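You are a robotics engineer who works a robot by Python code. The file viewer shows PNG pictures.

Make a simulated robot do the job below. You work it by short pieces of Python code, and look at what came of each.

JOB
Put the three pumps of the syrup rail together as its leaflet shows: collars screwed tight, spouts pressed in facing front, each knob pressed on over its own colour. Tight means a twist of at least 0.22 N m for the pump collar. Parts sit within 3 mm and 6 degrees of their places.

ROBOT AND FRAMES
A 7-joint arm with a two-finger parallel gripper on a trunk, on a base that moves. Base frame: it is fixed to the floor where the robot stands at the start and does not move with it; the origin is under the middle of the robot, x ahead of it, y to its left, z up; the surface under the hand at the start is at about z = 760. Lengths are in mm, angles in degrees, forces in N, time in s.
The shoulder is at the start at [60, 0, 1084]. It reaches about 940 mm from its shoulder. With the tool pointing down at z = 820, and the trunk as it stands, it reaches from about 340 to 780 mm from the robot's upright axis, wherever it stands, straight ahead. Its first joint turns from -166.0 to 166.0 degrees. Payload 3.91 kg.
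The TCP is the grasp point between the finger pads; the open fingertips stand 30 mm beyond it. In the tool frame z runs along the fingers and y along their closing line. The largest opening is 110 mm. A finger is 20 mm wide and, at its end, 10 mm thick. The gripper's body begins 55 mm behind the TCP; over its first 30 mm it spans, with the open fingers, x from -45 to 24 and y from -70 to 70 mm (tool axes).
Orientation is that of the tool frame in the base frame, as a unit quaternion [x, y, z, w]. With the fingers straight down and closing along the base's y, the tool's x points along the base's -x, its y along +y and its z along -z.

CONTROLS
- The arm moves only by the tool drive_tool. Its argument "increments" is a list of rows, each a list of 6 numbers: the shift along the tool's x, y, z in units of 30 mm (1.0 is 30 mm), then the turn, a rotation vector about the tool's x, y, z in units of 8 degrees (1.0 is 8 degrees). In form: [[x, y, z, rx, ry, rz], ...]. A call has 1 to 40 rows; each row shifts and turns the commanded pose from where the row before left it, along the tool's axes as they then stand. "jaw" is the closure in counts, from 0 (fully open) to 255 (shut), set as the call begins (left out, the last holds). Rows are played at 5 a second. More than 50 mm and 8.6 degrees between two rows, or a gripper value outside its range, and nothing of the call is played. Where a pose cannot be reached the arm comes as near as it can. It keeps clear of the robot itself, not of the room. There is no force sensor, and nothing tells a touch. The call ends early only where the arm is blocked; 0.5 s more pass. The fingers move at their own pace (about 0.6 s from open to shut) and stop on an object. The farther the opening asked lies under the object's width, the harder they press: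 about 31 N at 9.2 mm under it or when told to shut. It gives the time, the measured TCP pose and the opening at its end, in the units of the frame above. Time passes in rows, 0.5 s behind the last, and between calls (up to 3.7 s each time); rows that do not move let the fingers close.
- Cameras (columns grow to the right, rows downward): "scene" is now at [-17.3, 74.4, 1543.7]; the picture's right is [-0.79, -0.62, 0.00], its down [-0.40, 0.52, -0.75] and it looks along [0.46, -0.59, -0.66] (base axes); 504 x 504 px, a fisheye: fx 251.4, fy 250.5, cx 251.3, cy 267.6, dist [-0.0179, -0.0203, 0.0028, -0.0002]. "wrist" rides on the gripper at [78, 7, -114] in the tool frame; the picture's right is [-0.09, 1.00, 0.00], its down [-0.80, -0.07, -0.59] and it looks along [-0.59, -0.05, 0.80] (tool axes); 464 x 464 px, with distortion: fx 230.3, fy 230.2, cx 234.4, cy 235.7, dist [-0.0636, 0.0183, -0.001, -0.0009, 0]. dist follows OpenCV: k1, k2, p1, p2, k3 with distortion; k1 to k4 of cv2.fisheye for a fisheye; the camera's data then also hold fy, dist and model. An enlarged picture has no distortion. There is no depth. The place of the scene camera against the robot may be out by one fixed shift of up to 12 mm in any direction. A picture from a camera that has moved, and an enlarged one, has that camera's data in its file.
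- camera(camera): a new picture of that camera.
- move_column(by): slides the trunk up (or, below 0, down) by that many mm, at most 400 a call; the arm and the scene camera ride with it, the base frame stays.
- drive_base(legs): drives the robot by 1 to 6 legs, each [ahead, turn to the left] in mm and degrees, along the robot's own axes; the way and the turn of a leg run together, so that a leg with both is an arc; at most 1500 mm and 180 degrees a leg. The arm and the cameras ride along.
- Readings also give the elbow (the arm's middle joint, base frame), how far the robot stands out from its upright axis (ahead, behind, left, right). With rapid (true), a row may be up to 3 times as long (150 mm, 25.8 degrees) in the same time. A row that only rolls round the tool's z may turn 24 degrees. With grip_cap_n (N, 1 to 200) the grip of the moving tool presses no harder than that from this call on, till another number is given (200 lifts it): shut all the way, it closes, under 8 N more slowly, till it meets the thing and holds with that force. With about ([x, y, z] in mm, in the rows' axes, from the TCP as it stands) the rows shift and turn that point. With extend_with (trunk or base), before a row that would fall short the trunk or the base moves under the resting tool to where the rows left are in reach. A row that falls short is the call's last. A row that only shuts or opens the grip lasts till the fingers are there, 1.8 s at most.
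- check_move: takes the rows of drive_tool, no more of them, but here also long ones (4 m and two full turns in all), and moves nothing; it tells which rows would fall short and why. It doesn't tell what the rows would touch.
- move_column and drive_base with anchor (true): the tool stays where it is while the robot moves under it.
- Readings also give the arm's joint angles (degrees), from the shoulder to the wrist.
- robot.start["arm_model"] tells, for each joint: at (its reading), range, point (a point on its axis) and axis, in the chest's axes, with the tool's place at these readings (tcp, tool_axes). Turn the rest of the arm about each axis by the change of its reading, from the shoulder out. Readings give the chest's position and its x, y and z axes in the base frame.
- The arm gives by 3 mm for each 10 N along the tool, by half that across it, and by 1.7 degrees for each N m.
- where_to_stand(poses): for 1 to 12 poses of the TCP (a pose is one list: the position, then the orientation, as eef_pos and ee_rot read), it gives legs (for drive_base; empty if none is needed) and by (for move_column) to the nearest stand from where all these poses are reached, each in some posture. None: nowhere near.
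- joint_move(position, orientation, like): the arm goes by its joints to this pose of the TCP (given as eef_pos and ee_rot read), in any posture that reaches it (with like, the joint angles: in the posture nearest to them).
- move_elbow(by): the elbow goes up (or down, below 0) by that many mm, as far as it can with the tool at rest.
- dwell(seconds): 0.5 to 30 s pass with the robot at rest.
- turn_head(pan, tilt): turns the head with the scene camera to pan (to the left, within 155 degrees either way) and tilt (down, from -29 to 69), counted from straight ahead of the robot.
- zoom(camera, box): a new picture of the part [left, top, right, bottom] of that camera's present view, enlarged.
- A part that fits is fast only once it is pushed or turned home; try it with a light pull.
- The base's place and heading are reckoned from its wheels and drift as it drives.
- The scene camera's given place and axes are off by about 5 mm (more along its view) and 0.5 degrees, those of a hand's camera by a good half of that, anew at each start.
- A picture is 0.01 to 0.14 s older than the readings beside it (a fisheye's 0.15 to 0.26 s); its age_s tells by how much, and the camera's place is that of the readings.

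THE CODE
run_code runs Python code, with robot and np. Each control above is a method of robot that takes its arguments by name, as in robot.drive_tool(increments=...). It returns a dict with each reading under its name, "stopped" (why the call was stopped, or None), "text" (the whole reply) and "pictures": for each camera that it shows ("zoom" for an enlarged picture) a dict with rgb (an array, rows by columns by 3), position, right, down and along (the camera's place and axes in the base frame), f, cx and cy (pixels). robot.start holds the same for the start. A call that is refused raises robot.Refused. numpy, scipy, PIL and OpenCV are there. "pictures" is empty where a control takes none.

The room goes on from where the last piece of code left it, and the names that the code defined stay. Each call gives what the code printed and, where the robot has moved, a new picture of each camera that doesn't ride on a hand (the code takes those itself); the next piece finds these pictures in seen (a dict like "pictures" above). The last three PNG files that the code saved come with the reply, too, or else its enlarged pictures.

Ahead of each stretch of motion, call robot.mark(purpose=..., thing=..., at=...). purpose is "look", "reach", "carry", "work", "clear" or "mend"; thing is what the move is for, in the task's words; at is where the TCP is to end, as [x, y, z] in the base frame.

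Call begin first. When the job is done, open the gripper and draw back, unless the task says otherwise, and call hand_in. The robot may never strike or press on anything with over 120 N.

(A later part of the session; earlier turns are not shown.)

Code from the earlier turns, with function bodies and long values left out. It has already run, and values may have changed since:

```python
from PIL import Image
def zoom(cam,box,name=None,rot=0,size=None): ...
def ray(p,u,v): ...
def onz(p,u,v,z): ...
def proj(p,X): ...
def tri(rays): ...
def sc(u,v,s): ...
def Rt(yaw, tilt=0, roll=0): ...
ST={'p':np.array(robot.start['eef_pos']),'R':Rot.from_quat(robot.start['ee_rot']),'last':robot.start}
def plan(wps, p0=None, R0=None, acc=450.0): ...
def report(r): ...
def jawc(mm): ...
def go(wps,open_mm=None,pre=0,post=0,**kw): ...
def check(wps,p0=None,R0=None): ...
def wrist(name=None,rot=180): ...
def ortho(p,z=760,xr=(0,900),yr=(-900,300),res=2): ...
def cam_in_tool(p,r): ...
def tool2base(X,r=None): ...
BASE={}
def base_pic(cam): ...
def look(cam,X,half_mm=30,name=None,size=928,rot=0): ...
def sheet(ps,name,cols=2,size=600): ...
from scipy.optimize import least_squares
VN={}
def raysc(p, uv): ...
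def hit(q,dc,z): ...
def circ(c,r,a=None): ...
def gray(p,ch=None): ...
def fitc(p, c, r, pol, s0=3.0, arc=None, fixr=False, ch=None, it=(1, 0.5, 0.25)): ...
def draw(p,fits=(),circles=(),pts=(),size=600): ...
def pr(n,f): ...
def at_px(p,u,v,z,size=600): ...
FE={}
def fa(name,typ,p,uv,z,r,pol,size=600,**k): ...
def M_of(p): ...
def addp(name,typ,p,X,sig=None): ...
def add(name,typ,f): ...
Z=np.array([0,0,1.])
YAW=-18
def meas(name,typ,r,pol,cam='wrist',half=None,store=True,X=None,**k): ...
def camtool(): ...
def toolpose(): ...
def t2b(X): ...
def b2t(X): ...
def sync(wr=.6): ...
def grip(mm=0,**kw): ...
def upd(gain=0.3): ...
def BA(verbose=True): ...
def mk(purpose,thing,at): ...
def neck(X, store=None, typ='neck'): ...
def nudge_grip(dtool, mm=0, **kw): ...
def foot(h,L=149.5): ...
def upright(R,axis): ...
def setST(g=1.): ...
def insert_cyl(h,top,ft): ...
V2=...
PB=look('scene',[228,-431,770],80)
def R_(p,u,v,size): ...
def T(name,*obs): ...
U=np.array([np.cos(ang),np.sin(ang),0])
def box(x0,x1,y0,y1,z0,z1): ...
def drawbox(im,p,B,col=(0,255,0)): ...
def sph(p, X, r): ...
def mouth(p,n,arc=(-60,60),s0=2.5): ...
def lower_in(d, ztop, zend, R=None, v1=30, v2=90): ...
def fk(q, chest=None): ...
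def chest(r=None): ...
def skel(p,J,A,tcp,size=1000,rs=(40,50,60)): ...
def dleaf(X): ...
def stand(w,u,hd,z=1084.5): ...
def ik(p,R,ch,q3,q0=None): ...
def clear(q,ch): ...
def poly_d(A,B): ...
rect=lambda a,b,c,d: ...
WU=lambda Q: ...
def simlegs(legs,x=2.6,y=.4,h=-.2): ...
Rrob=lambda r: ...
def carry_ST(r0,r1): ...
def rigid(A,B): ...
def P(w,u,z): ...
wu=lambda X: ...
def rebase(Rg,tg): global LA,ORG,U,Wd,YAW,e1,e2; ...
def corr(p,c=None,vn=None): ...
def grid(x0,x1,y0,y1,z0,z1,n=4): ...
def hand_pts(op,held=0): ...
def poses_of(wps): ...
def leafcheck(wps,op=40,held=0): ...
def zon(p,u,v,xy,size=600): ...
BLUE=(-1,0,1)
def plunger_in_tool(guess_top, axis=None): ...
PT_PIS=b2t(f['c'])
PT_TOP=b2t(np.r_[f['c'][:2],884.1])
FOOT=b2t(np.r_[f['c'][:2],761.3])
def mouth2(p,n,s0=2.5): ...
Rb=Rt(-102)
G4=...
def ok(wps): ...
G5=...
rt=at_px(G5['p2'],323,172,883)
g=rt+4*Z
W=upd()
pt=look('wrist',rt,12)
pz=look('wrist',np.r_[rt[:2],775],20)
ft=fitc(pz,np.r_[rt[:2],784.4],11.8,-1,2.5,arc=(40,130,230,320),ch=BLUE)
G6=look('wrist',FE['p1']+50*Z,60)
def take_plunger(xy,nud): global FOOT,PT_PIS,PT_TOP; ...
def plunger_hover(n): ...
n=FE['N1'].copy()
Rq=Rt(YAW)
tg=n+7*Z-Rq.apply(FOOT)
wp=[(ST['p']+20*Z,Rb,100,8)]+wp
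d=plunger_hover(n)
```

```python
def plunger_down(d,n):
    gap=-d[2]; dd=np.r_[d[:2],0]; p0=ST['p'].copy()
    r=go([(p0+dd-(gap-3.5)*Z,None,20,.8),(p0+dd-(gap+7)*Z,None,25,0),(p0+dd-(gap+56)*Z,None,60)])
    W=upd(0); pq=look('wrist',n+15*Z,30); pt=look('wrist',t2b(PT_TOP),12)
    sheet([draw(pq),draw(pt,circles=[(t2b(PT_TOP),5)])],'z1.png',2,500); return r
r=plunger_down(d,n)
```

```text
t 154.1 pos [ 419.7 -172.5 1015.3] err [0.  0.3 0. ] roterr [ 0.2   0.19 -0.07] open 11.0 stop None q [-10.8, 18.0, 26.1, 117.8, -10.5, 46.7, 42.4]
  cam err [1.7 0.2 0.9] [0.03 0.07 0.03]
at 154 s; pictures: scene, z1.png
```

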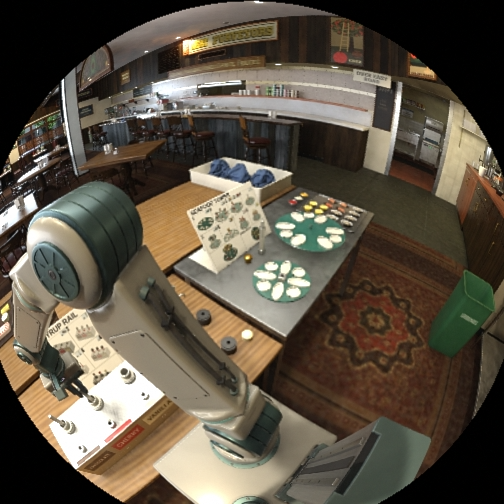

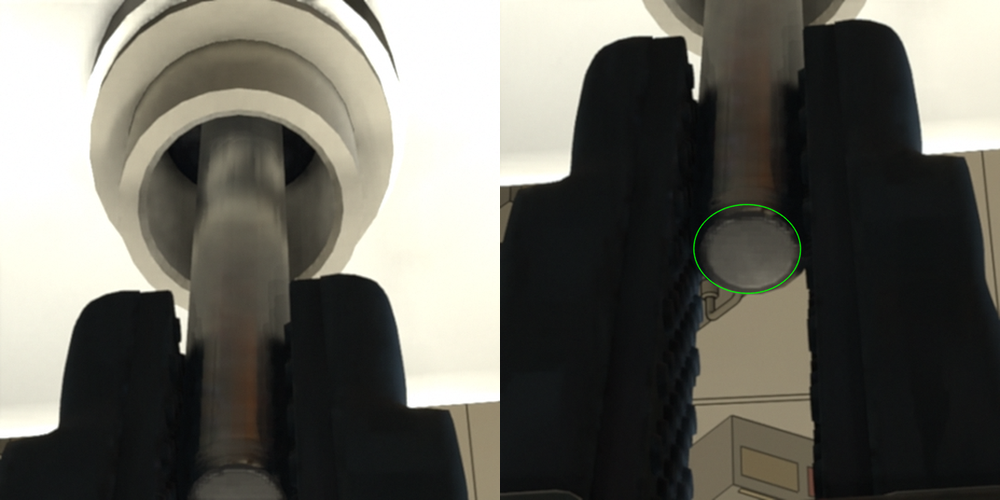

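```python
r=grip(30); W=upd(); pt=look('wrist',n+65*Z,35); ps=look('scene',n+50*Z,40)
sheet([draw(pt,circles=[(np.r_[n[:2],1009.3],5)]),ps],'z2.png',2,600)
rt=FE['p1top'].copy(); g=rt+4*Z; mk('reach','plunger',g)
wp=[(ST['p']+50*Z,None,150,22),(P(520,200,1065),Rt(-35),230,80),(P(620,500,1030),Rt(-75),230,90),(P(795,480,950),Rb,200,45),(g+45*Z,Rb,150,20),(g,Rb,60)]
assert leafcheck(wp,30)>22; ok(wp)
r=go(wp); W=upd(); Image.fromarray(W['rgb']).resize((928,928),Image.LANCZOS).save('w.png')
print(clear(np.array(r['joint angles']),chest()))
pt=look('wrist',rt,12); pz=look('wrist',np.r_[rt[:2],775],20)
ft=fitc(pz,np.r_[rt[:2],784.0],11.85,-1,2.5,arc=(40,130,230,320),ch=BLUE); pr('ptop',ft); print(b2t(np.r_[ft['c'][:2],883]),b2t(ft['c']))
G7=look('wrist',P(797,228,775),30)
sheet([draw(pt,circles=[(np.r_[ft['c'][:2],883],5)]),draw(pz,[ft]),G7],'z1.png',3)
```

```text
t 154.8 pos [ 420.1 -173.  1015.5] err [ 0.4 -0.2  0.2] roterr [ 0.2   0.19 -0.07] open 29.6 stop None q [-10.7, 18.0, 26.1, 117.7, -10.5, 46.7, 42.4]
  cam err [ 1.1 -0.8  1.2] [ 0.11  0.23 -0.03]
hand to leaflet 31 at [797.6 385.5 940. ] rows 27
27 every row is in reach
t 160.6 pos [ 661.4 -547.7  886.5] err [ 1.9 -1.6 -0.5] roterr [ 0.14 -0.18  0.14] open 29.6 stop None q [2.0, 67.3, -4.6, 46.2, 4.8, 66.5, 77.4]
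  cam err [ 2.7 -0.8 -0. ] [ 0.07 -0.13  0.1 ]
[ 55.7  64.1  47.7  70.6 229. ]
ptop [ 659.72 -546.33  784.  ] r 11.93 rms 0.04 n 36
[ 0.1 -2.6  3.9] [ -0.1  -2.8 102.9]
at 161 s; pictures: scene, z2.png, w.png, z1.png
```

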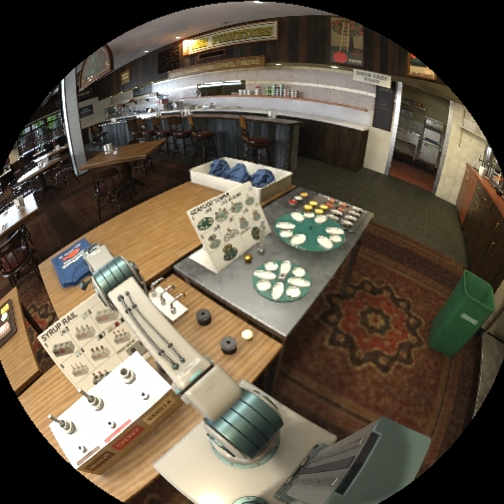

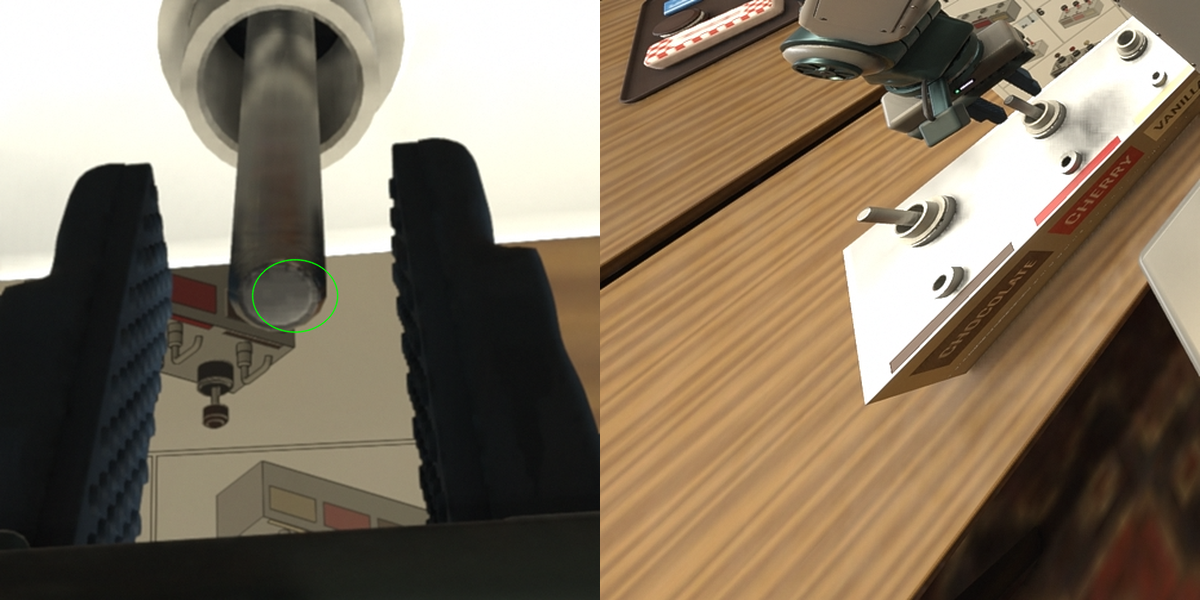

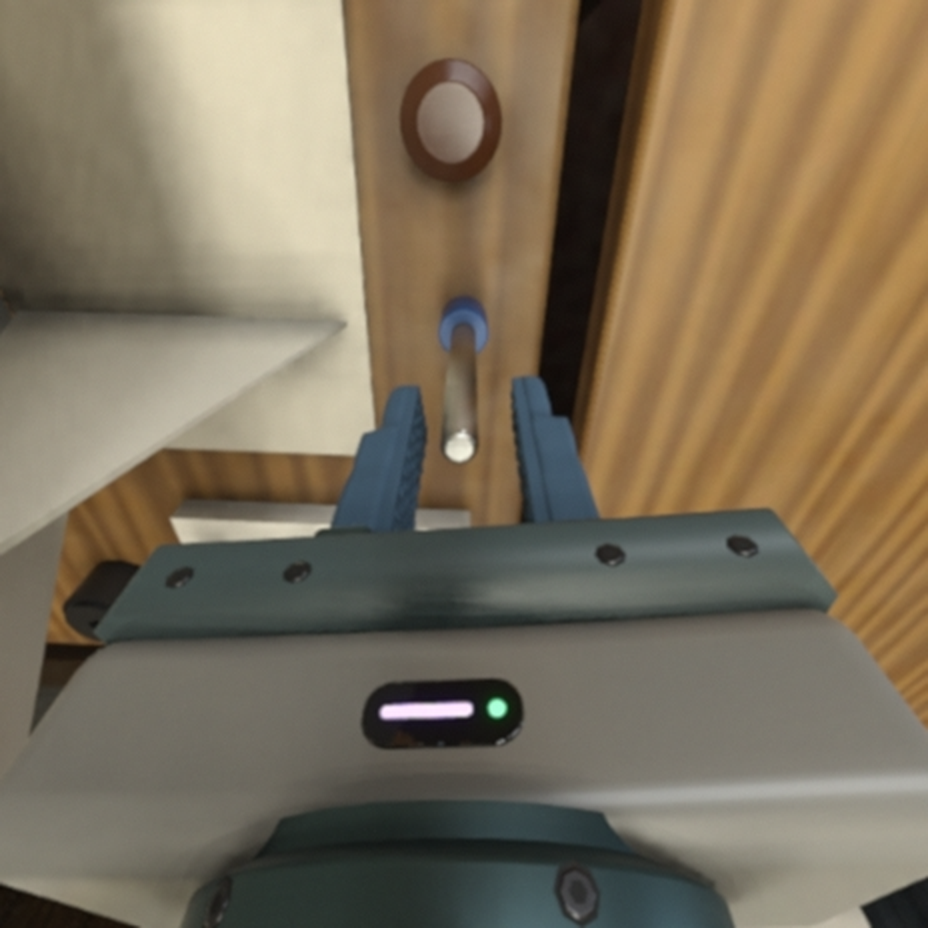

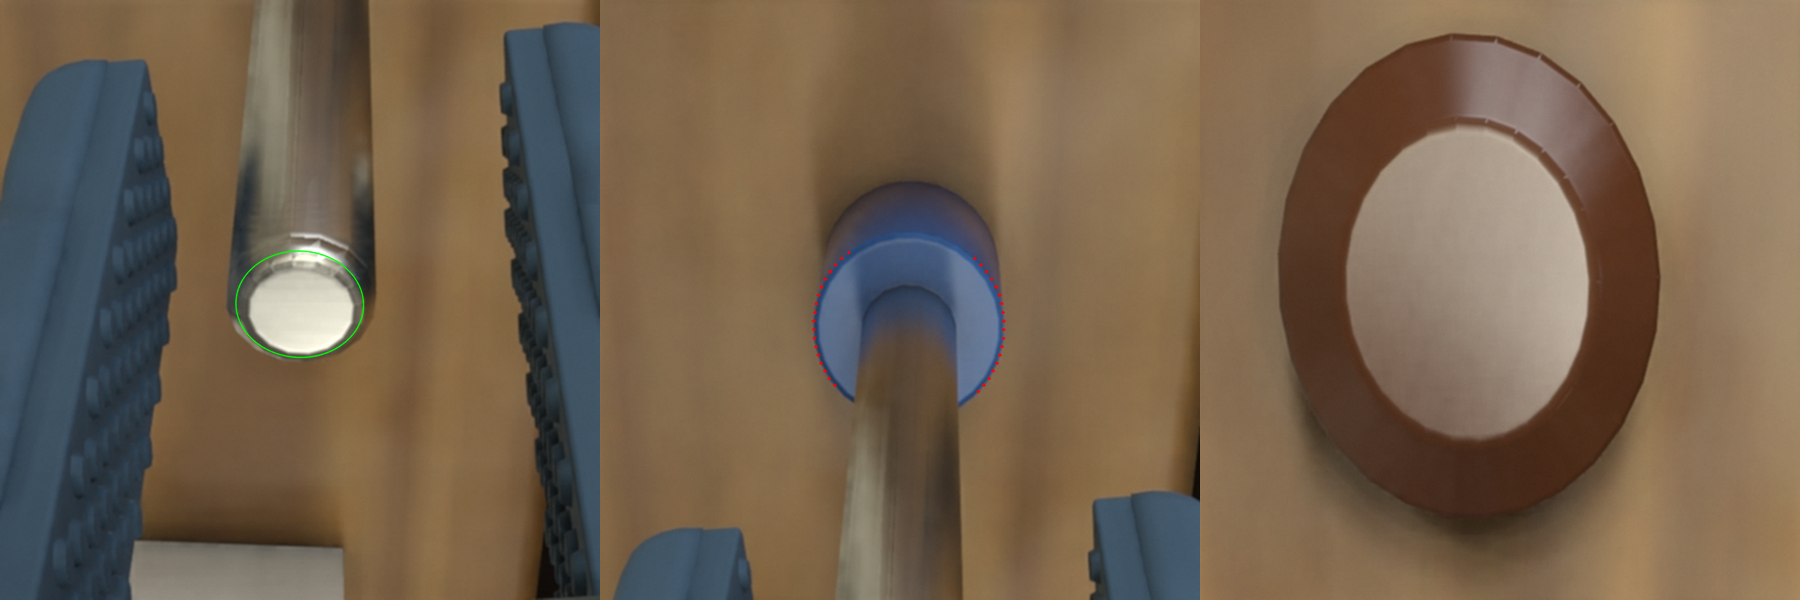

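```python
FE['KB']=at_px(G7,268,283,787); print(wu(FE['KB']))
r=go([(ST['p']+ST['R'].apply([0,-2.6,0]),None,25)],open_mm=22)
take_plunger(ft['c'],[0,0,0])
n=FE['N2'].copy(); n[2]=945.7; Rq=Rt(YAW)
tg=n+7*Z-Rq.apply(FOOT); mk('carry','plunger',tg-60*Z)
wp=[(ST['p']+20*Z,Rb,100,8),(P(800,395,1005),Rb,160,35),(P(700,500,1020),Rt(-90),200,60),(P(530,380,1095),Rt(-50),230,70),(tg+22*Z,Rq,200,15),(tg,Rq,70)]
assert leafcheck(wp,12,126)>22; ok(wp)
r=go(wp); d=plunger_hover(n)
```

```text
[793.9 227.6 787. ]
t 161.3 pos [ 657.9 -547.2  888.2] err [ 0.2 -1.3  1.3] roterr [ 0.11 -0.13  0.11] open 22.0 stop None q [2.0, 66.5, -4.6, 47.9, 4.8, 65.7, 77.2]
t 162.1 pos [ 658.1 -547.2  888.1] err [ 0.4 -1.3  1.2] roterr [ 0.11 -0.13  0.11] open 10.8 stop None q [2.0, 66.5, -4.6, 47.8, 4.8, 65.7, 77.2]
  cam err [1.  0.5 0. ] [-0.05 -0.12  0.08]
ptop [ 659.03 -545.33  784.  ] r 11.91 rms 0.04 n 36
[0.2 0.4 4. ] [  0.1   0.1 103. ] [  0.1   0.  125.7]
hand to leaflet 30 at [798.5 330.4 929.6] rows 22
22 every row is in reach
t 166.9 pos [ 376.6 -298.3 1078.1] err [ 0.1  1.  -0.3] roterr [-0.34  0.05 -0.22] open 10.8 stop None q [4.5, 3.4, 20.9, 123.2, -1.8, 53.6, 17.1]
  cam err [-0.5  1.5  1. ] [-0.22  0.03 -0.33]
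outer [ 376.49 -300.12  945.7 ] r 16.00 rms 0.03 n 22
chamfer [ 376.32 -300.04  945.7 ] r 13.20 rms 0.09 n 29
ptop [ 375.76 -298.13  976.42] r 11.85 rms 0.07 n 31
piston shift [-0.  -0.2  0. ]
d [ 0.7 -1.8 -8. ] mouth-FE [ 0.1 -0.9  0. ]
at 167 s; pictures: scene, w.png, z1.png
```

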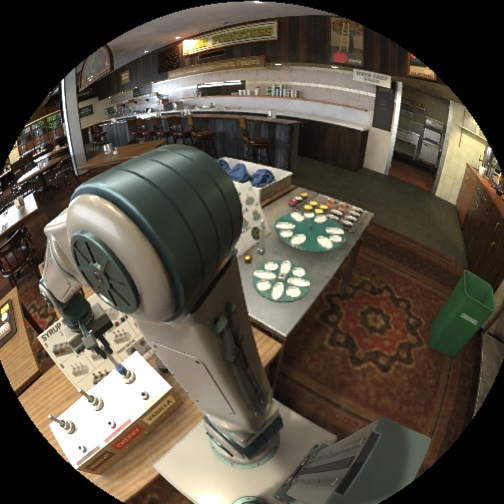

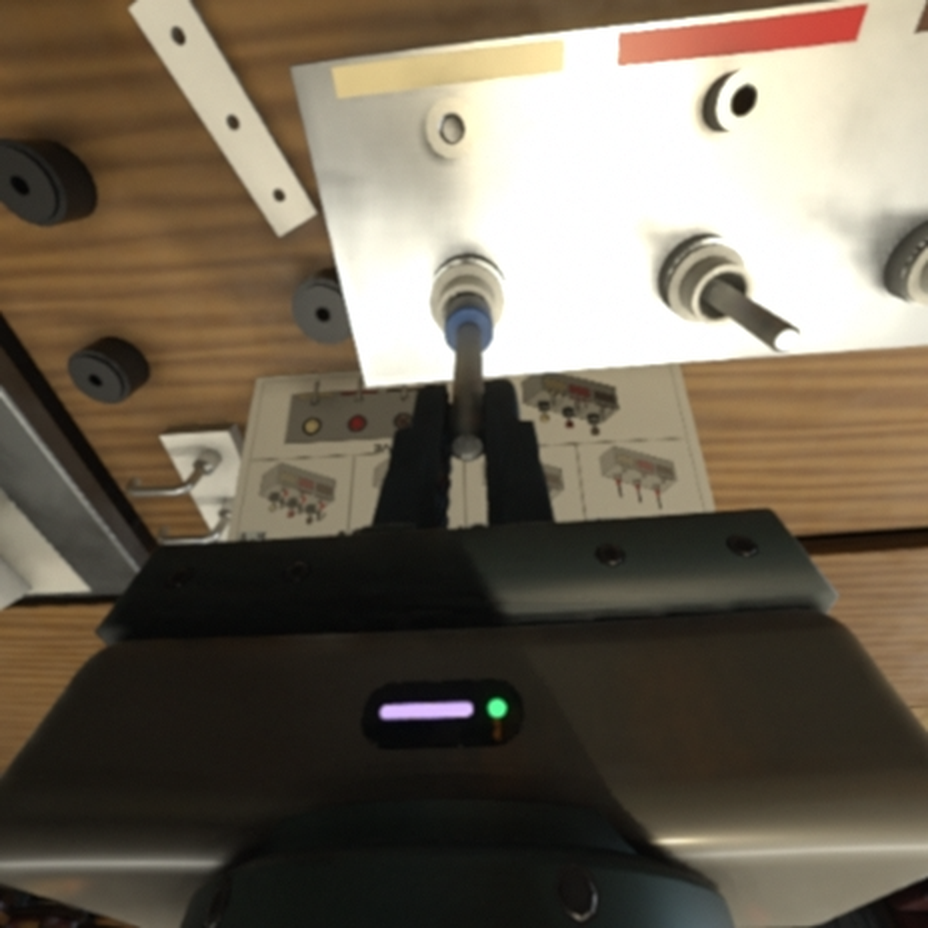

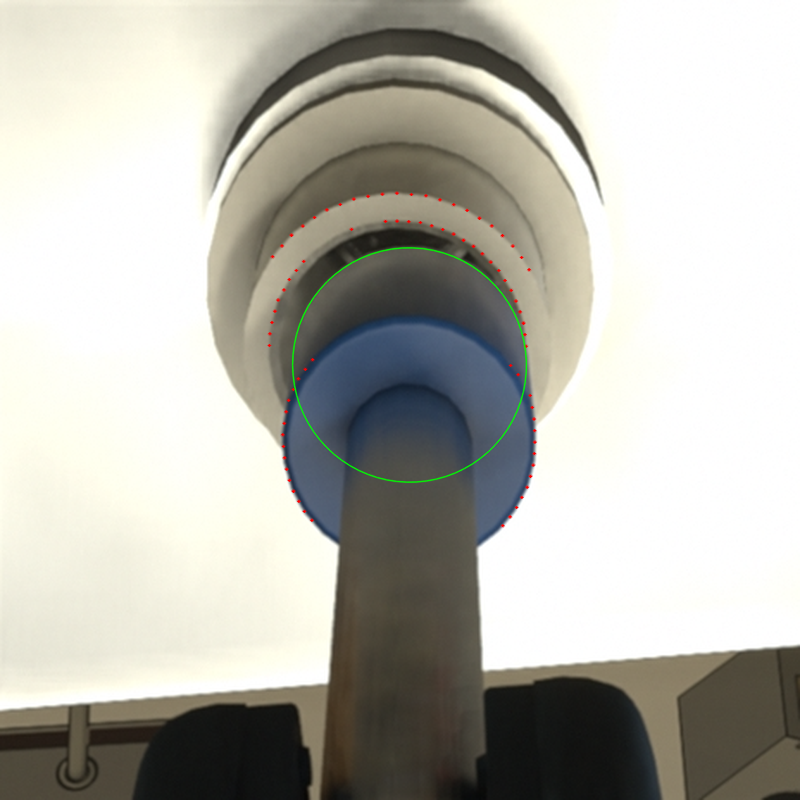

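```python
r=plunger_down(d,n)
```

```text
t 169.0 pos [ 376.4 -300.2 1015.1] err [-0.7  0.4  0.6] roterr [0.12 0.21 0.22] open 10.8 stop None q [3.4, 10.2, 20.2, 127.7, -5.0, 43.0, 19.4]
  cam err [1.4 0.1 1. ] [0.18 0.2  0.32]
at 169 s; pictures: scene, z1.png
```

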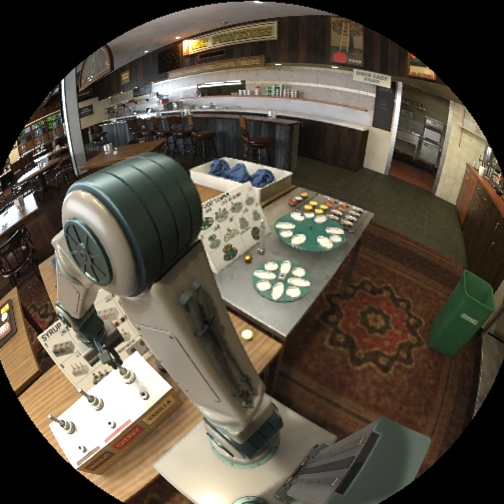

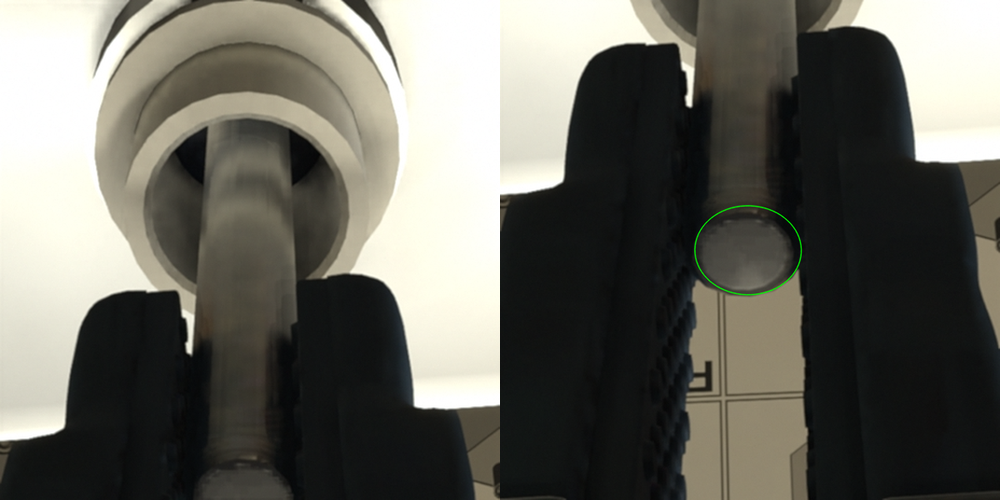

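```python
r=grip(66); W=upd()
def locate(fits,key):
    # fits: (fit, landmark); refines the view's pose
    obs=[]
    for f,X in fits:
        q=corr(f['p']); d=M_of(q).T@(f['c']-q['position']); obs.append((f['p'],d/np.linalg.norm(d),X))
    def res(v):
        out=[v/[1,1,.7,.08,.08,.08]]
        for p,d,X in obs:
            q=corr(p,vn=v); e=M_of(q).T@(X-q['position']); out.append((e/np.linalg.norm(e)-d)/6e-4)
        return np.concatenate(out)
    s=least_squares(res,np.zeros(6),loss='soft_l1',f_scale=2); VN[key]=s.x
    print('loc',np.round(s.x,2).tolist(),'res mm',np.round(np.linalg.norm(res(s.x)[6:].reshape(-1,3),axis=1)*6e-4*230,2).tolist())
def loc(names=('S0','S1','S2'),W_=None):
    p0=W_ or base_pic('wrist'); fits=[]
    for nm in names:
        uv=proj(corr(p0),FE[nm]); X=corr(p0)['position']-FE[nm]
        if not(15<uv[0]<449 and 12<uv[1]<250) or (X@p0['along'])>0: continue
        p=W_ or look('wrist',FE[nm],14)
        try: f=fitc(p,FE[nm],6.2 if nm[0]=='S' else 6.5,1,3,fixr=W_ is None)
        except Exception as e: continue
        print(' ',nm,'off',np.round(f['c']-FE[nm],1)[:2],'rms %.2f n %d'%(f['rms'],f['n']),end=';')
        if f['n']>35 and f['rms']<.12: fits.append((f,FE[nm]))
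    print()
    if fits: locate(fits,('wrist',p0['t']))
    return len(fits)
loc(); Wa=BASE[('wrist',152.3)]; Wb=BASE[('wrist',166.9)]; Wc=BASE[('wrist',154.8)]; Wd_=BASE[('wrist',130.6)]
for w_ in (Wa,Wb,Wc,Wd_): loc(W_=w_)
rods=[np.r_[FE['N%d'%i][:2],1009.3] for i in range(3)]
H1=[look('wrist',rods[2],10),look('wrist',rods[1],10),look('scene',rods[1],30),look('scene',rods[0],30)]
sheet([draw(p,circles=[(x,4.3) for x in rods]) for p in H1],'z1.png',2,700)
c=FE['k1']; p=V2['k1']
sheet([draw(p,circles=[(c,23),(c-5*Z,27.5),(np.r_[c[:2],761.3],27.5)],size=800),draw(PB,circles=[(c,23),(c-5*Z,27.5),(np.r_[c[:2],761.3],27.5)],size=1800)[150:650,1150:1650]],'z2.png',2,700)
```

```text
t 169.7 pos [ 378.8 -300.4 1014.8] err [1.7 0.2 0.3] roterr [0.1  0.1  0.34] open 66.4 stop None q [3.2, 10.4, 20.2, 127.6, -5.3, 43.0, 19.6]
  cam err [1.6 1.1 0.6] [0.06 0.19 0.39]
  S1 off [-0.5 -0.4] rms 0.02 n 69;  S2 off [-0.3 -0.5] rms 0.02 n 63;
loc [0.5, 0.05, 0.11, -0.0, -0.02, 0.04] res mm [0.06, 0.05]
  S0 off [-0.1 -1.4] rms 0.03 n 72;  S1 off [ 0.2 -1.1] rms 0.06 n 68;  S2 off [ 0.1 -0.2] rms 0.03 n 62;
loc [0.94, 0.34, -1.04, 0.02, 0.0, -0.02] res mm [0.04, 0.17, 0.13]
  S1 off [-0.3 -0.7] rms 0.02 n 72;  S2 off [-0.4 -1. ] rms 0.05 n 65;
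loc [0.96, -0.35, 0.37, -0.01, 0.01, 0.02] res mm [0.04, 0.05]
  S0 off [-0.6 -2.2] rms 0.07 n 72;  S1 off [-0.3 -2.2] rms 0.06 n 67;  S2 off [-0.3 -1.7] rms 0.09 n 65;
loc [2.17, -0.14, -0.54, 0.01, -0.03, 0.0] res mm [0.11, 0.2, 0.11]
  S0 off [ 0.8 -1.4] rms 0.06 n 70;
loc [1.16, -0.83, -0.4, 0.02, 0.02, 0.01] res mm [0.02]
at 170 s; pictures: scene, z1.png, z2.png
```

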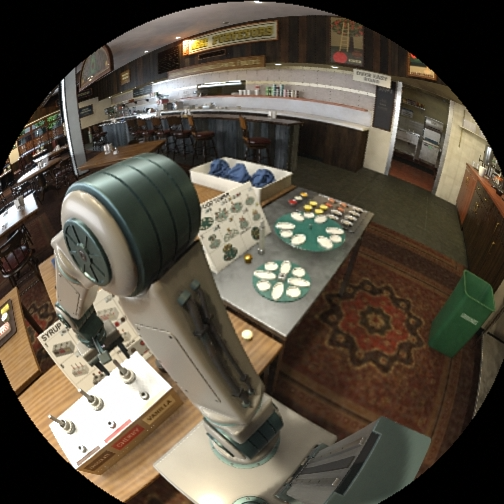

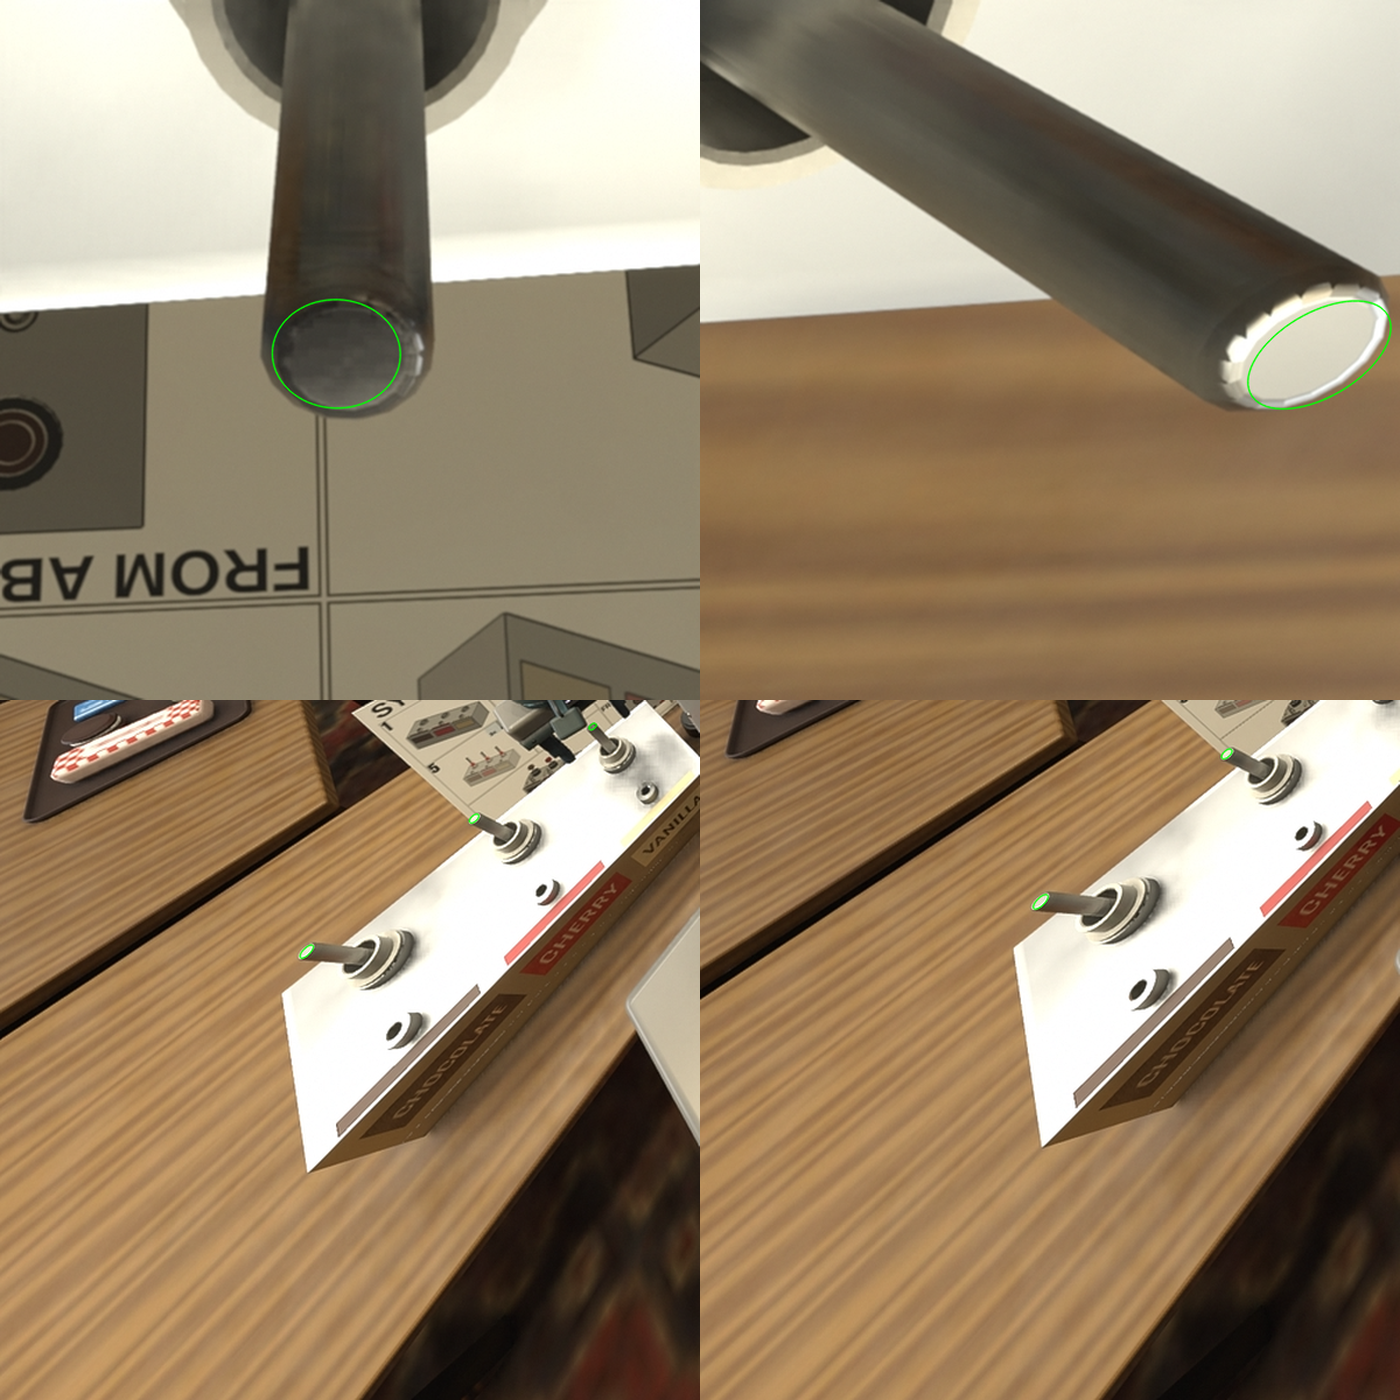

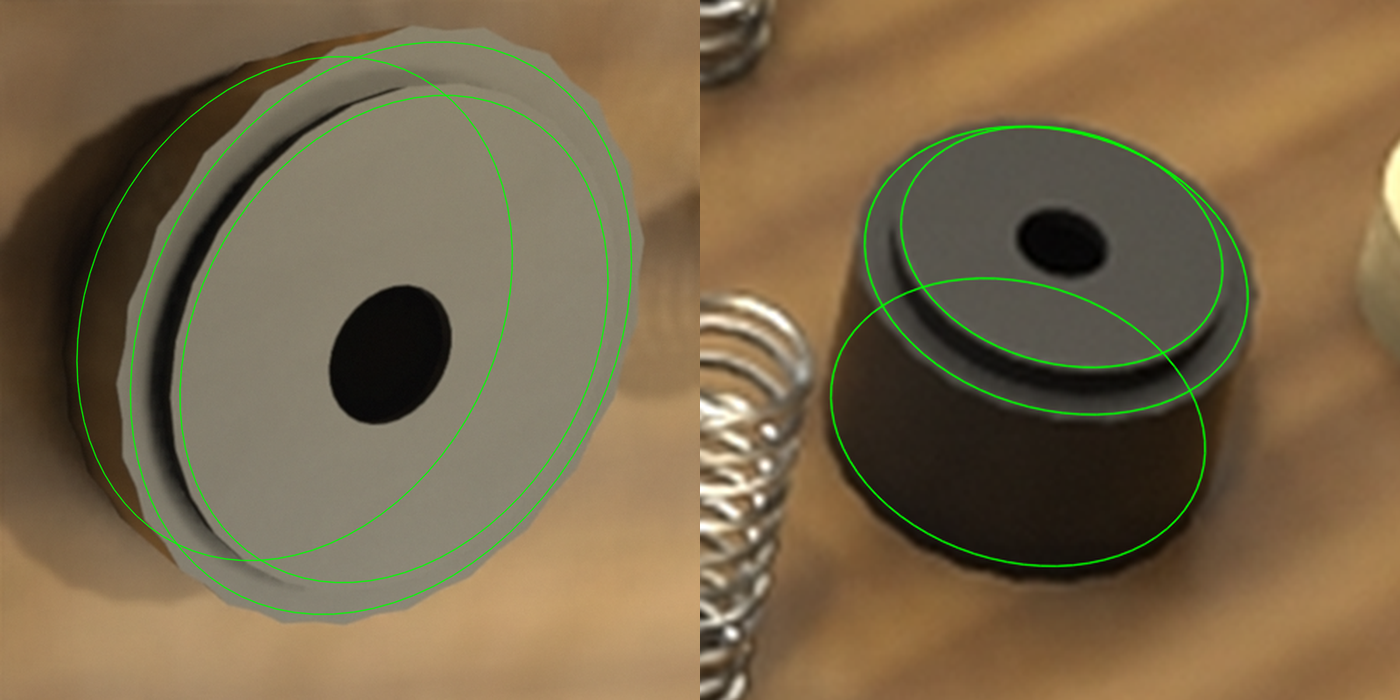

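```python
FE['R2']=at_px(H1[0],347,356,1009.3,700); FE['R1']=T('rod1',(H1[1],610,350,700),(Wb,787,338,928)) if False else at_px(H1[1],610,350,1009.3,700)
FE['R0']=at_px(Wa,783,337,1009.3,928)
for i in range(3): print(FE['R%d'%i]-FE['N%d'%i])
for nm in list(FE):
    if nm[0] in 'SNHR': FE[nm]=FE[nm]+[-.2,-1.0,0]
k=FE['k3'].copy(); mk('reach','pump collar',k+10*Z)
r0=ST['last']; r=robot.move_column(by=78); ST['p']=ST['p']+Z*(r['chest position'][2]-r0['chest position'][2]); report(r); print(r['trunk travel left (down, up)'],r['chest position'])
Rk=Rt(72)
wp=[(np.r_[k[:2],1080]+25*U,Rt(30),200,50),(np.r_[k[:2],960]+8*U,Rk,200,20),(k+62*Z+2*U,Rk,120)]
assert leafcheck(wp,76)>20; ok(wp)
r=go(wp,open_mm=76); W=upd(); Image.fromarray(W['rgb']).resize((928,928),Image.LANCZOS).save('w.png')
f=meas('k3','colhole',6.5,1,store=False,s0=3); print(b2t(f['c']),f['c']-k)
ps=look('scene',t2b([0,0,-60]),100,'z1.png')
```

```text
[-0.1 -0.  64.2]
[-0.7 -0.6 64.5]
[ 0.4  0.6 63.9]
t 171.2 pos [ 378.1 -300.9 1092.2] err [ 0.5 -0.5 -0.6] roterr [0.08 0.06 0.23] open 66.4 stop None q [4.7, 10.5, 21.7, 127.7, -5.7, 42.9, 20.0]
[-607.0, 3.0] [-43.5, -256.9, 1161.7]
hand to leaflet 46 at [488.1 295.3 862.6] rows 19
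19 every row is in reach
t 175.5 pos [ 370.8 -434.   863.2] err [2.4 0.2 0.6] roterr [ 0.16 -0.03 -0.23] open 76.3 stop None q [13.2, 44.9, 9.4, 125.9, -34.6, 11.5, -63.2]
  cam err [ 2.1 -0.9  0.8] [ 0.12 -0.04 -0.12]
k3 [ 369.39 -432.79  800.58] r 6.59 rms 0.01 n 72
[-1.7  1.7 62.8] [ 0.4 -0.5  0. ]
at 175 s; pictures: scene, w.png, z1.png
```

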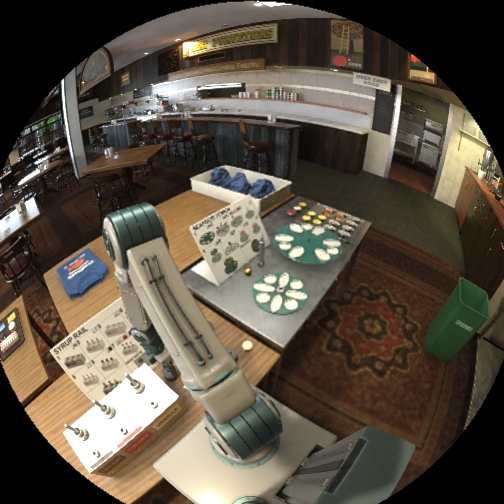

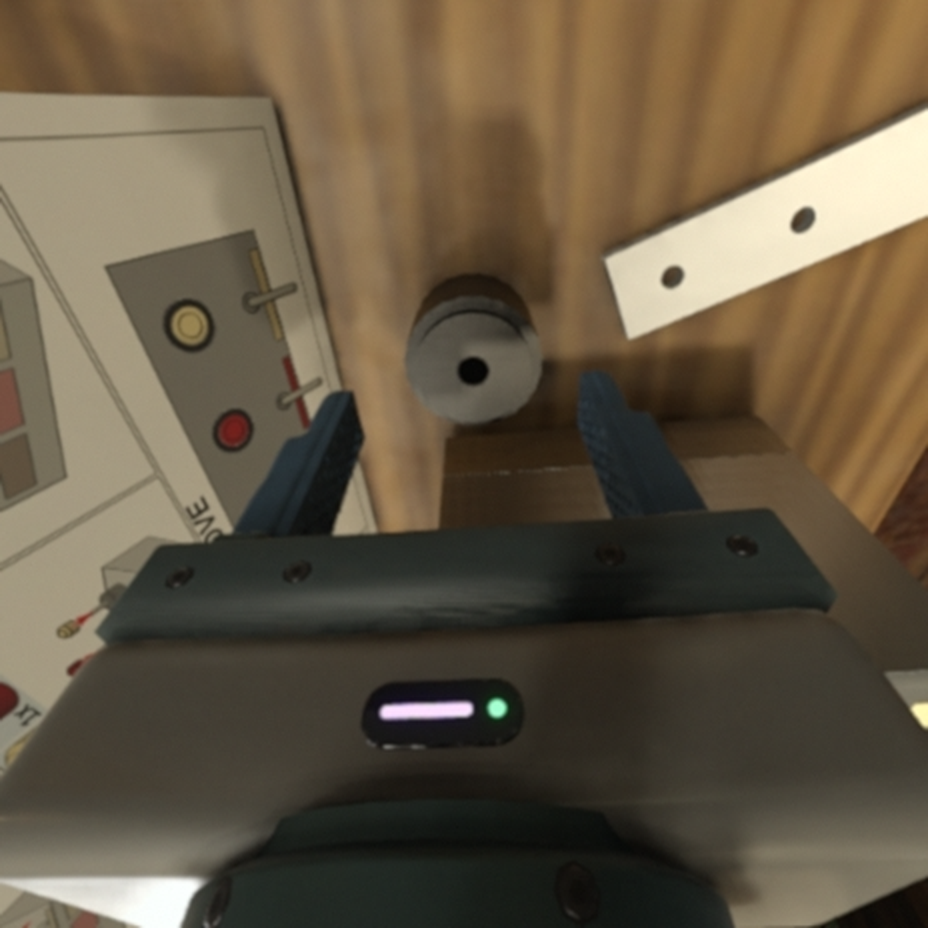

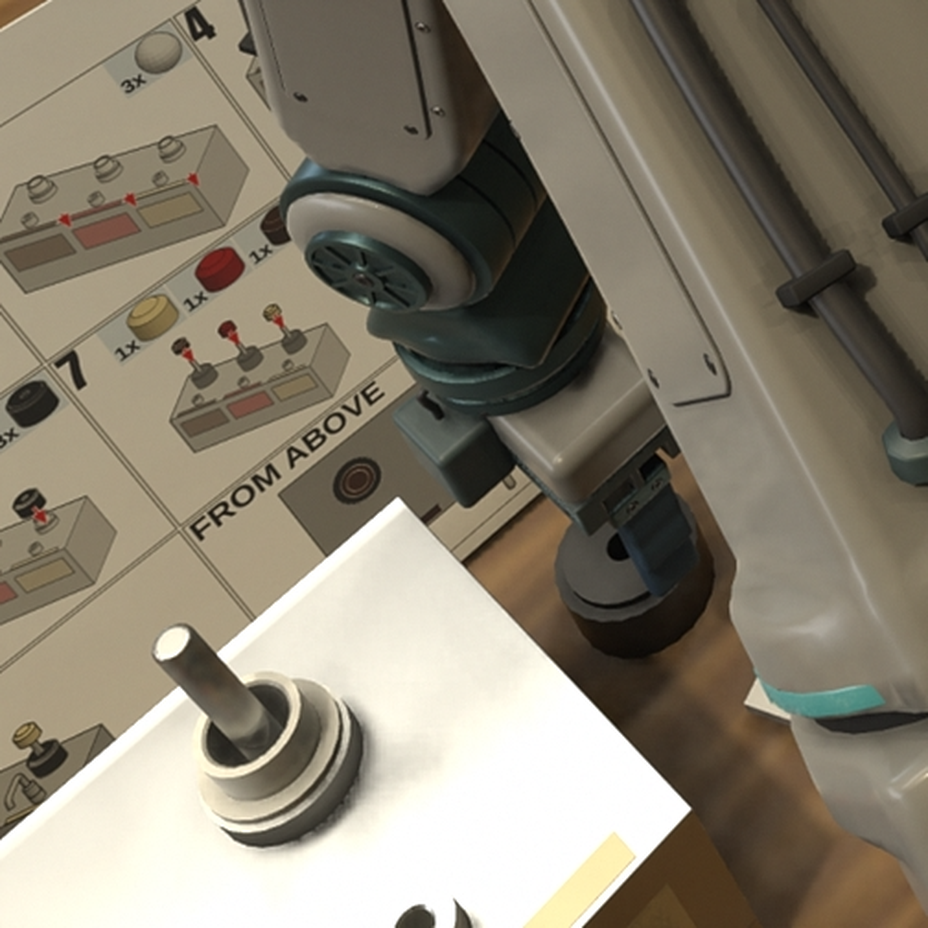

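```python
setST(); k=f['c'].copy()
wp=[(k+40*Z,Rk,80,5),(k+6*Z,Rk,60)]; ok(wp)
r=go(wp,open_mm=72); W=upd()
f=meas('k3','colhole',6.5,1,store=False,s0=3); kt=b2t(f['c']); print(kt)
look('wrist',k-10*Z,45,'z1.png',size=700);
```

```text
5 every row is in reach
t 176.9 pos [ 368.2 -433.1  806.3] err [-1.2 -0.3 -0.3] roterr [ 0.16 -0.03 -0.23] open 72.4 stop None q [7.7, 53.5, 3.2, 123.1, -35.8, 4.2, -60.7]
  cam err [-0.9 -0.3 -1.4] [ 0.07 -0.09 -0.14]
k3 [ 369.13 -433.19  800.58] r 6.59 rms 0.03 n 70
[-0.1 -0.6  4.6]
at 177 s; pictures: scene, z1.png
```

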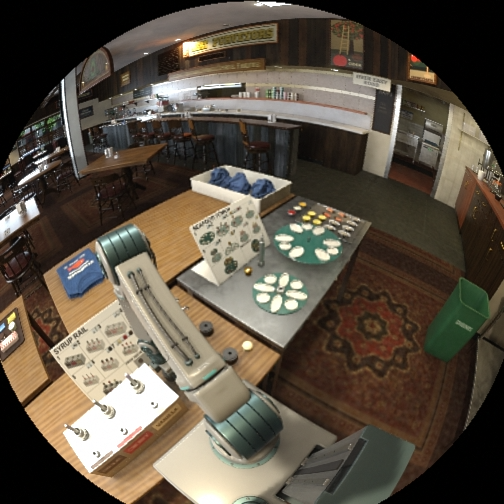

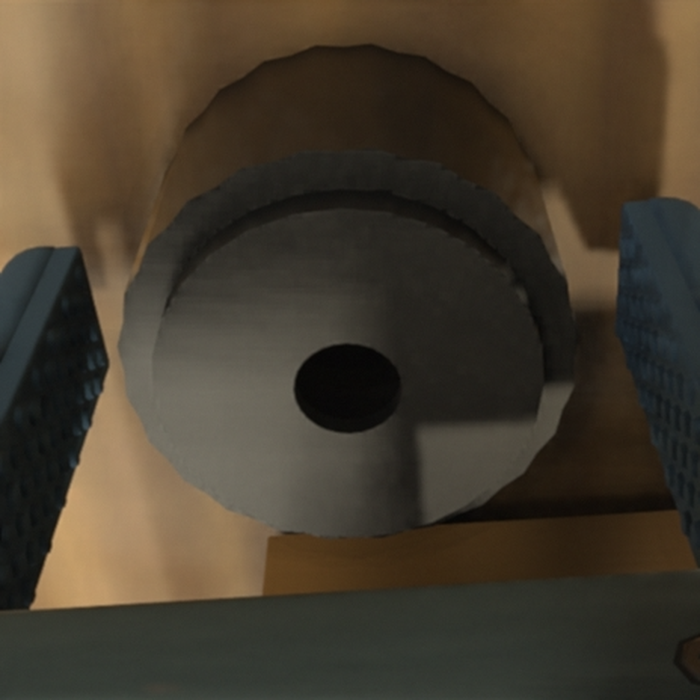

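```python
r=nudge_grip([0,-.4,0],mm=0); W=upd()
def collar_in_tool():
    p=look('wrist',t2b([0,0,5]),14); f=fitc(p,np.r_[t2b([0,0,5])[:2],800.6],6.55,1,3); pr('hole',f); return b2t(f['c'])
KT=collar_in_tool(); print(KT); KT0=KT.copy()
rod=FE['R0'].copy(); Rq=Rt(188)
hov=lambda R,rod:rod+(39.3+7)*Z-R.apply(KT)
tg=hov(Rq,rod); mk('carry','pump collar',tg-85*Z)
wp=[(ST['p']+110*Z+4*U,Rk,180,20),(P(490,300,1085),Rt(95),220,70),(P(470,60,1085),Rt(150),220,60),(tg+22*Z,Rq,200,15),(tg,Rq,70)]
assert leafcheck(wp,58,45)>20; ok(wp)
r=go(wp); W=upd(); Image.fromarray(W['rgb']).resize((928,928),Image.LANCZOS).save('w.png'); print(r['text'])
loc(); ps=look('scene',rod,30,'z1.png')
```

```text
t 177.9 pos [ 367.6 -432.4  805.6] err [-1.9  0.6 -0.7] roterr [ 0.12 -0.01  0.24] open 57.5 stop None q [7.7, 53.6, 3.2, 123.0, -36.0, 4.3, -60.9]
  cam err [-1.   0.3 -0.6] [ 0.06 -0.05  0.18]
hole [ 368.78 -432.05  800.6 ] r 6.63 rms 0.03 n 67
[-0.8 -0.1  5.2]
hand to leaflet 29 at [488.3 294.  812.1] rows 22
22 every row is in reach
t 182.8 pos [ 457.2  -41.8 1059.7] err [-2.8  1.9 -1.1] roterr [ 0.1   0.24 -0.2 ] open 57.5 stop None q [-6.9, 42.8, 56.4, 102.8, -41.6, 58.1, -126.7]
  cam err [-0.   3.5 -0.6] [-0.01  0.23 -0.19]
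time: 182.8
eef_pos: [457.2, -41.8, 1059.7]
ee_rot: [0.998, 0.068, -0.002, -0.001]
opening: 57.5
joint angles: [-6.9, 42.8, 56.4, 102.8, -41.6, 58.1, -126.7]
elbow: [287.2, -304.0, 1424.8]
joints allow a turn about the tool's z of: [360.0, -60.0]
trunk travel left (down, up): [-607.0, 3.0]
robot x, y, heading: [-44.8, -258.4, -19.0]
stands out: [505.0, 252.0, 428.0, 258.0]
chest position: [-43.2, -256.9, 1161.7]
chest axes: [[0.9462, -0.3237, -0.0001], [0.3237, 0.9462, -0.0003], [0.0002, 0.0003, 1.0]]
head pan, tilt: [-52.0, 41.0]
  S0 off [0.3 0.5] rms 0.49 n 66;  S1 off [ 0.9 -0.6] rms 0.26 n 46;
at 183 s; pictures: scene, w.png, z1.png
```

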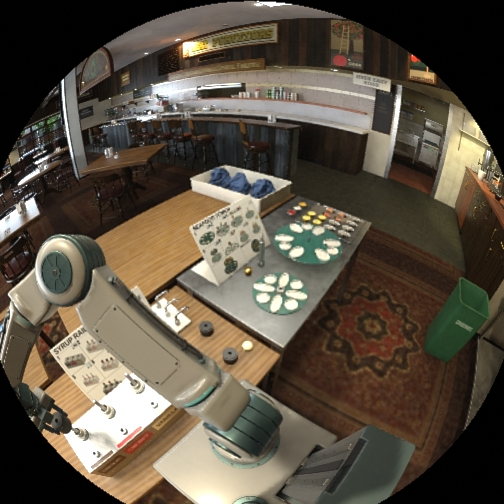

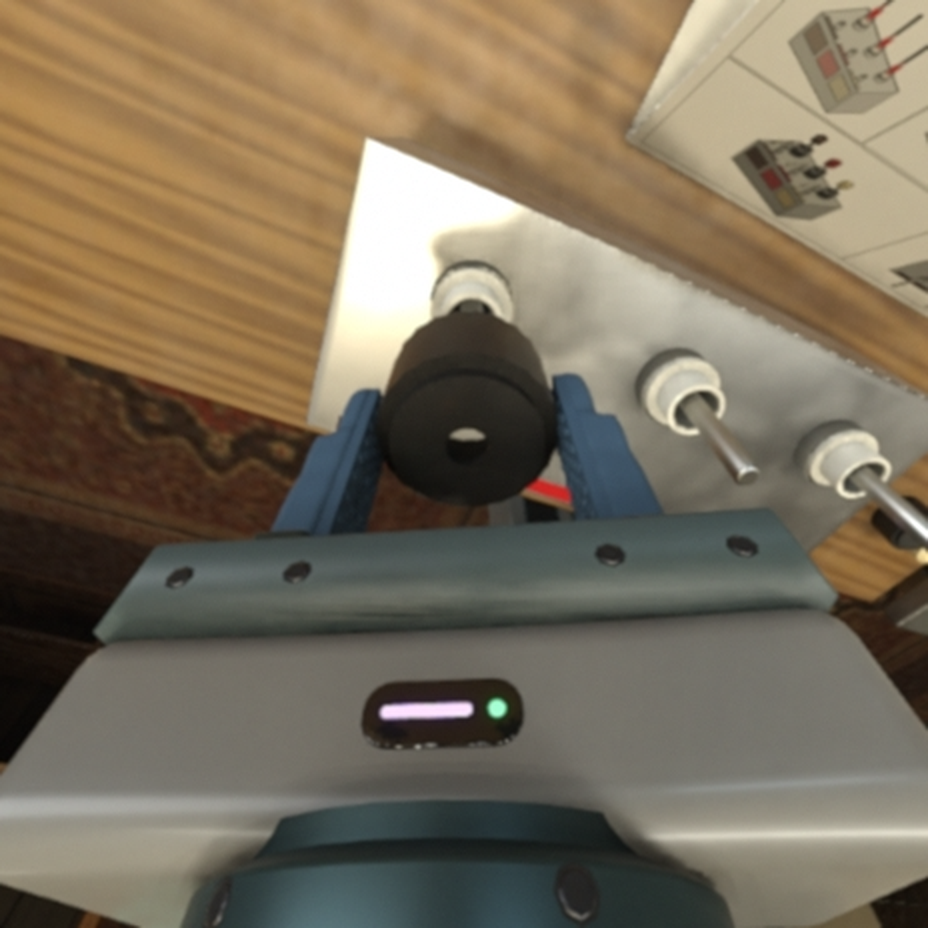

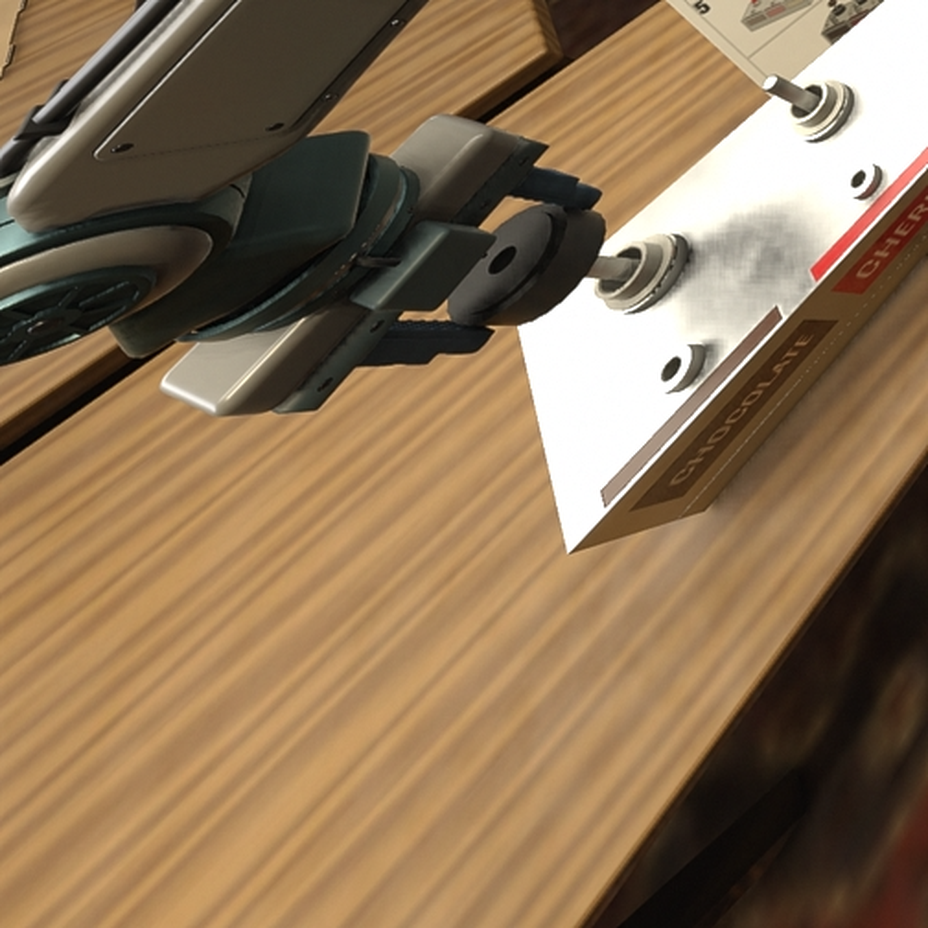

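```python
pa=look('wrist',FE['N0']-8*Z,28); pb=look('wrist',FE['N1']+25*Z,45); pc=look('wrist',FE['N2'],28)
n0=np.r_[FE['N0'][:2],945.7]
fr=fitc(pa,FE['H0'],23,-1,3,arc=(-70,70),fixr=True); pr('ring0',fr); print(fr['c']-FE['H0'])
fo=fitc(pa,n0+fr['c']-FE['H0'],13.2,1,1.5,arc=(-45,45),fixr=True); pr('neck0',fo); print(fo['c']-n0)
f1=fitc(pb,FE['N1'],12.25,1,3,arc=(-140,140),fixr=True); pr('neck1',f1); print(f1['c']-FE['N1'])
f2=fitc(pc,FE['N2'],12.25,1,3,arc=(-140,140),fixr=True); pr('neck2',f2); print(f2['c']-FE['N2'])
pk=look('wrist',t2b(KT),14); fk_=fitc(pk,t2b(KT),6.55,1,2,arc=(90,270),fixr=True); pr('hole',fk_); print(b2t(fk_['c']))
sheet([draw(pa,[fr,fo]),draw(pb,[f1],circles=[(FE['R1'],4.3)]),draw(pc,[f2]),draw(pk,[fk_])],'z1.png')
```

```text
ring0 [459.04 -42.62 922.46] r 23.00 rms 0.10 n 15
[-0.8  0.2  0. ]
neck0 [459.17 -41.34 945.7 ] r 13.20 rms 0.14 n 18
[-0.2  2.3  0. ]
neck1 [ 418.34 -170.76  944.76] r 12.25 rms 0.11 n 54
[-1.1  1.1  0. ]
neck2 [ 376.27 -298.66  945.36] r 12.25 rms 0.11 n 51
[0.1 1.5 0. ]
hole [ 461.27  -40.05 1054.96] r 6.55 rms 0.06 n 35
[1.3 0.1 5.1]
at 183 s; pictures: z1.png
```

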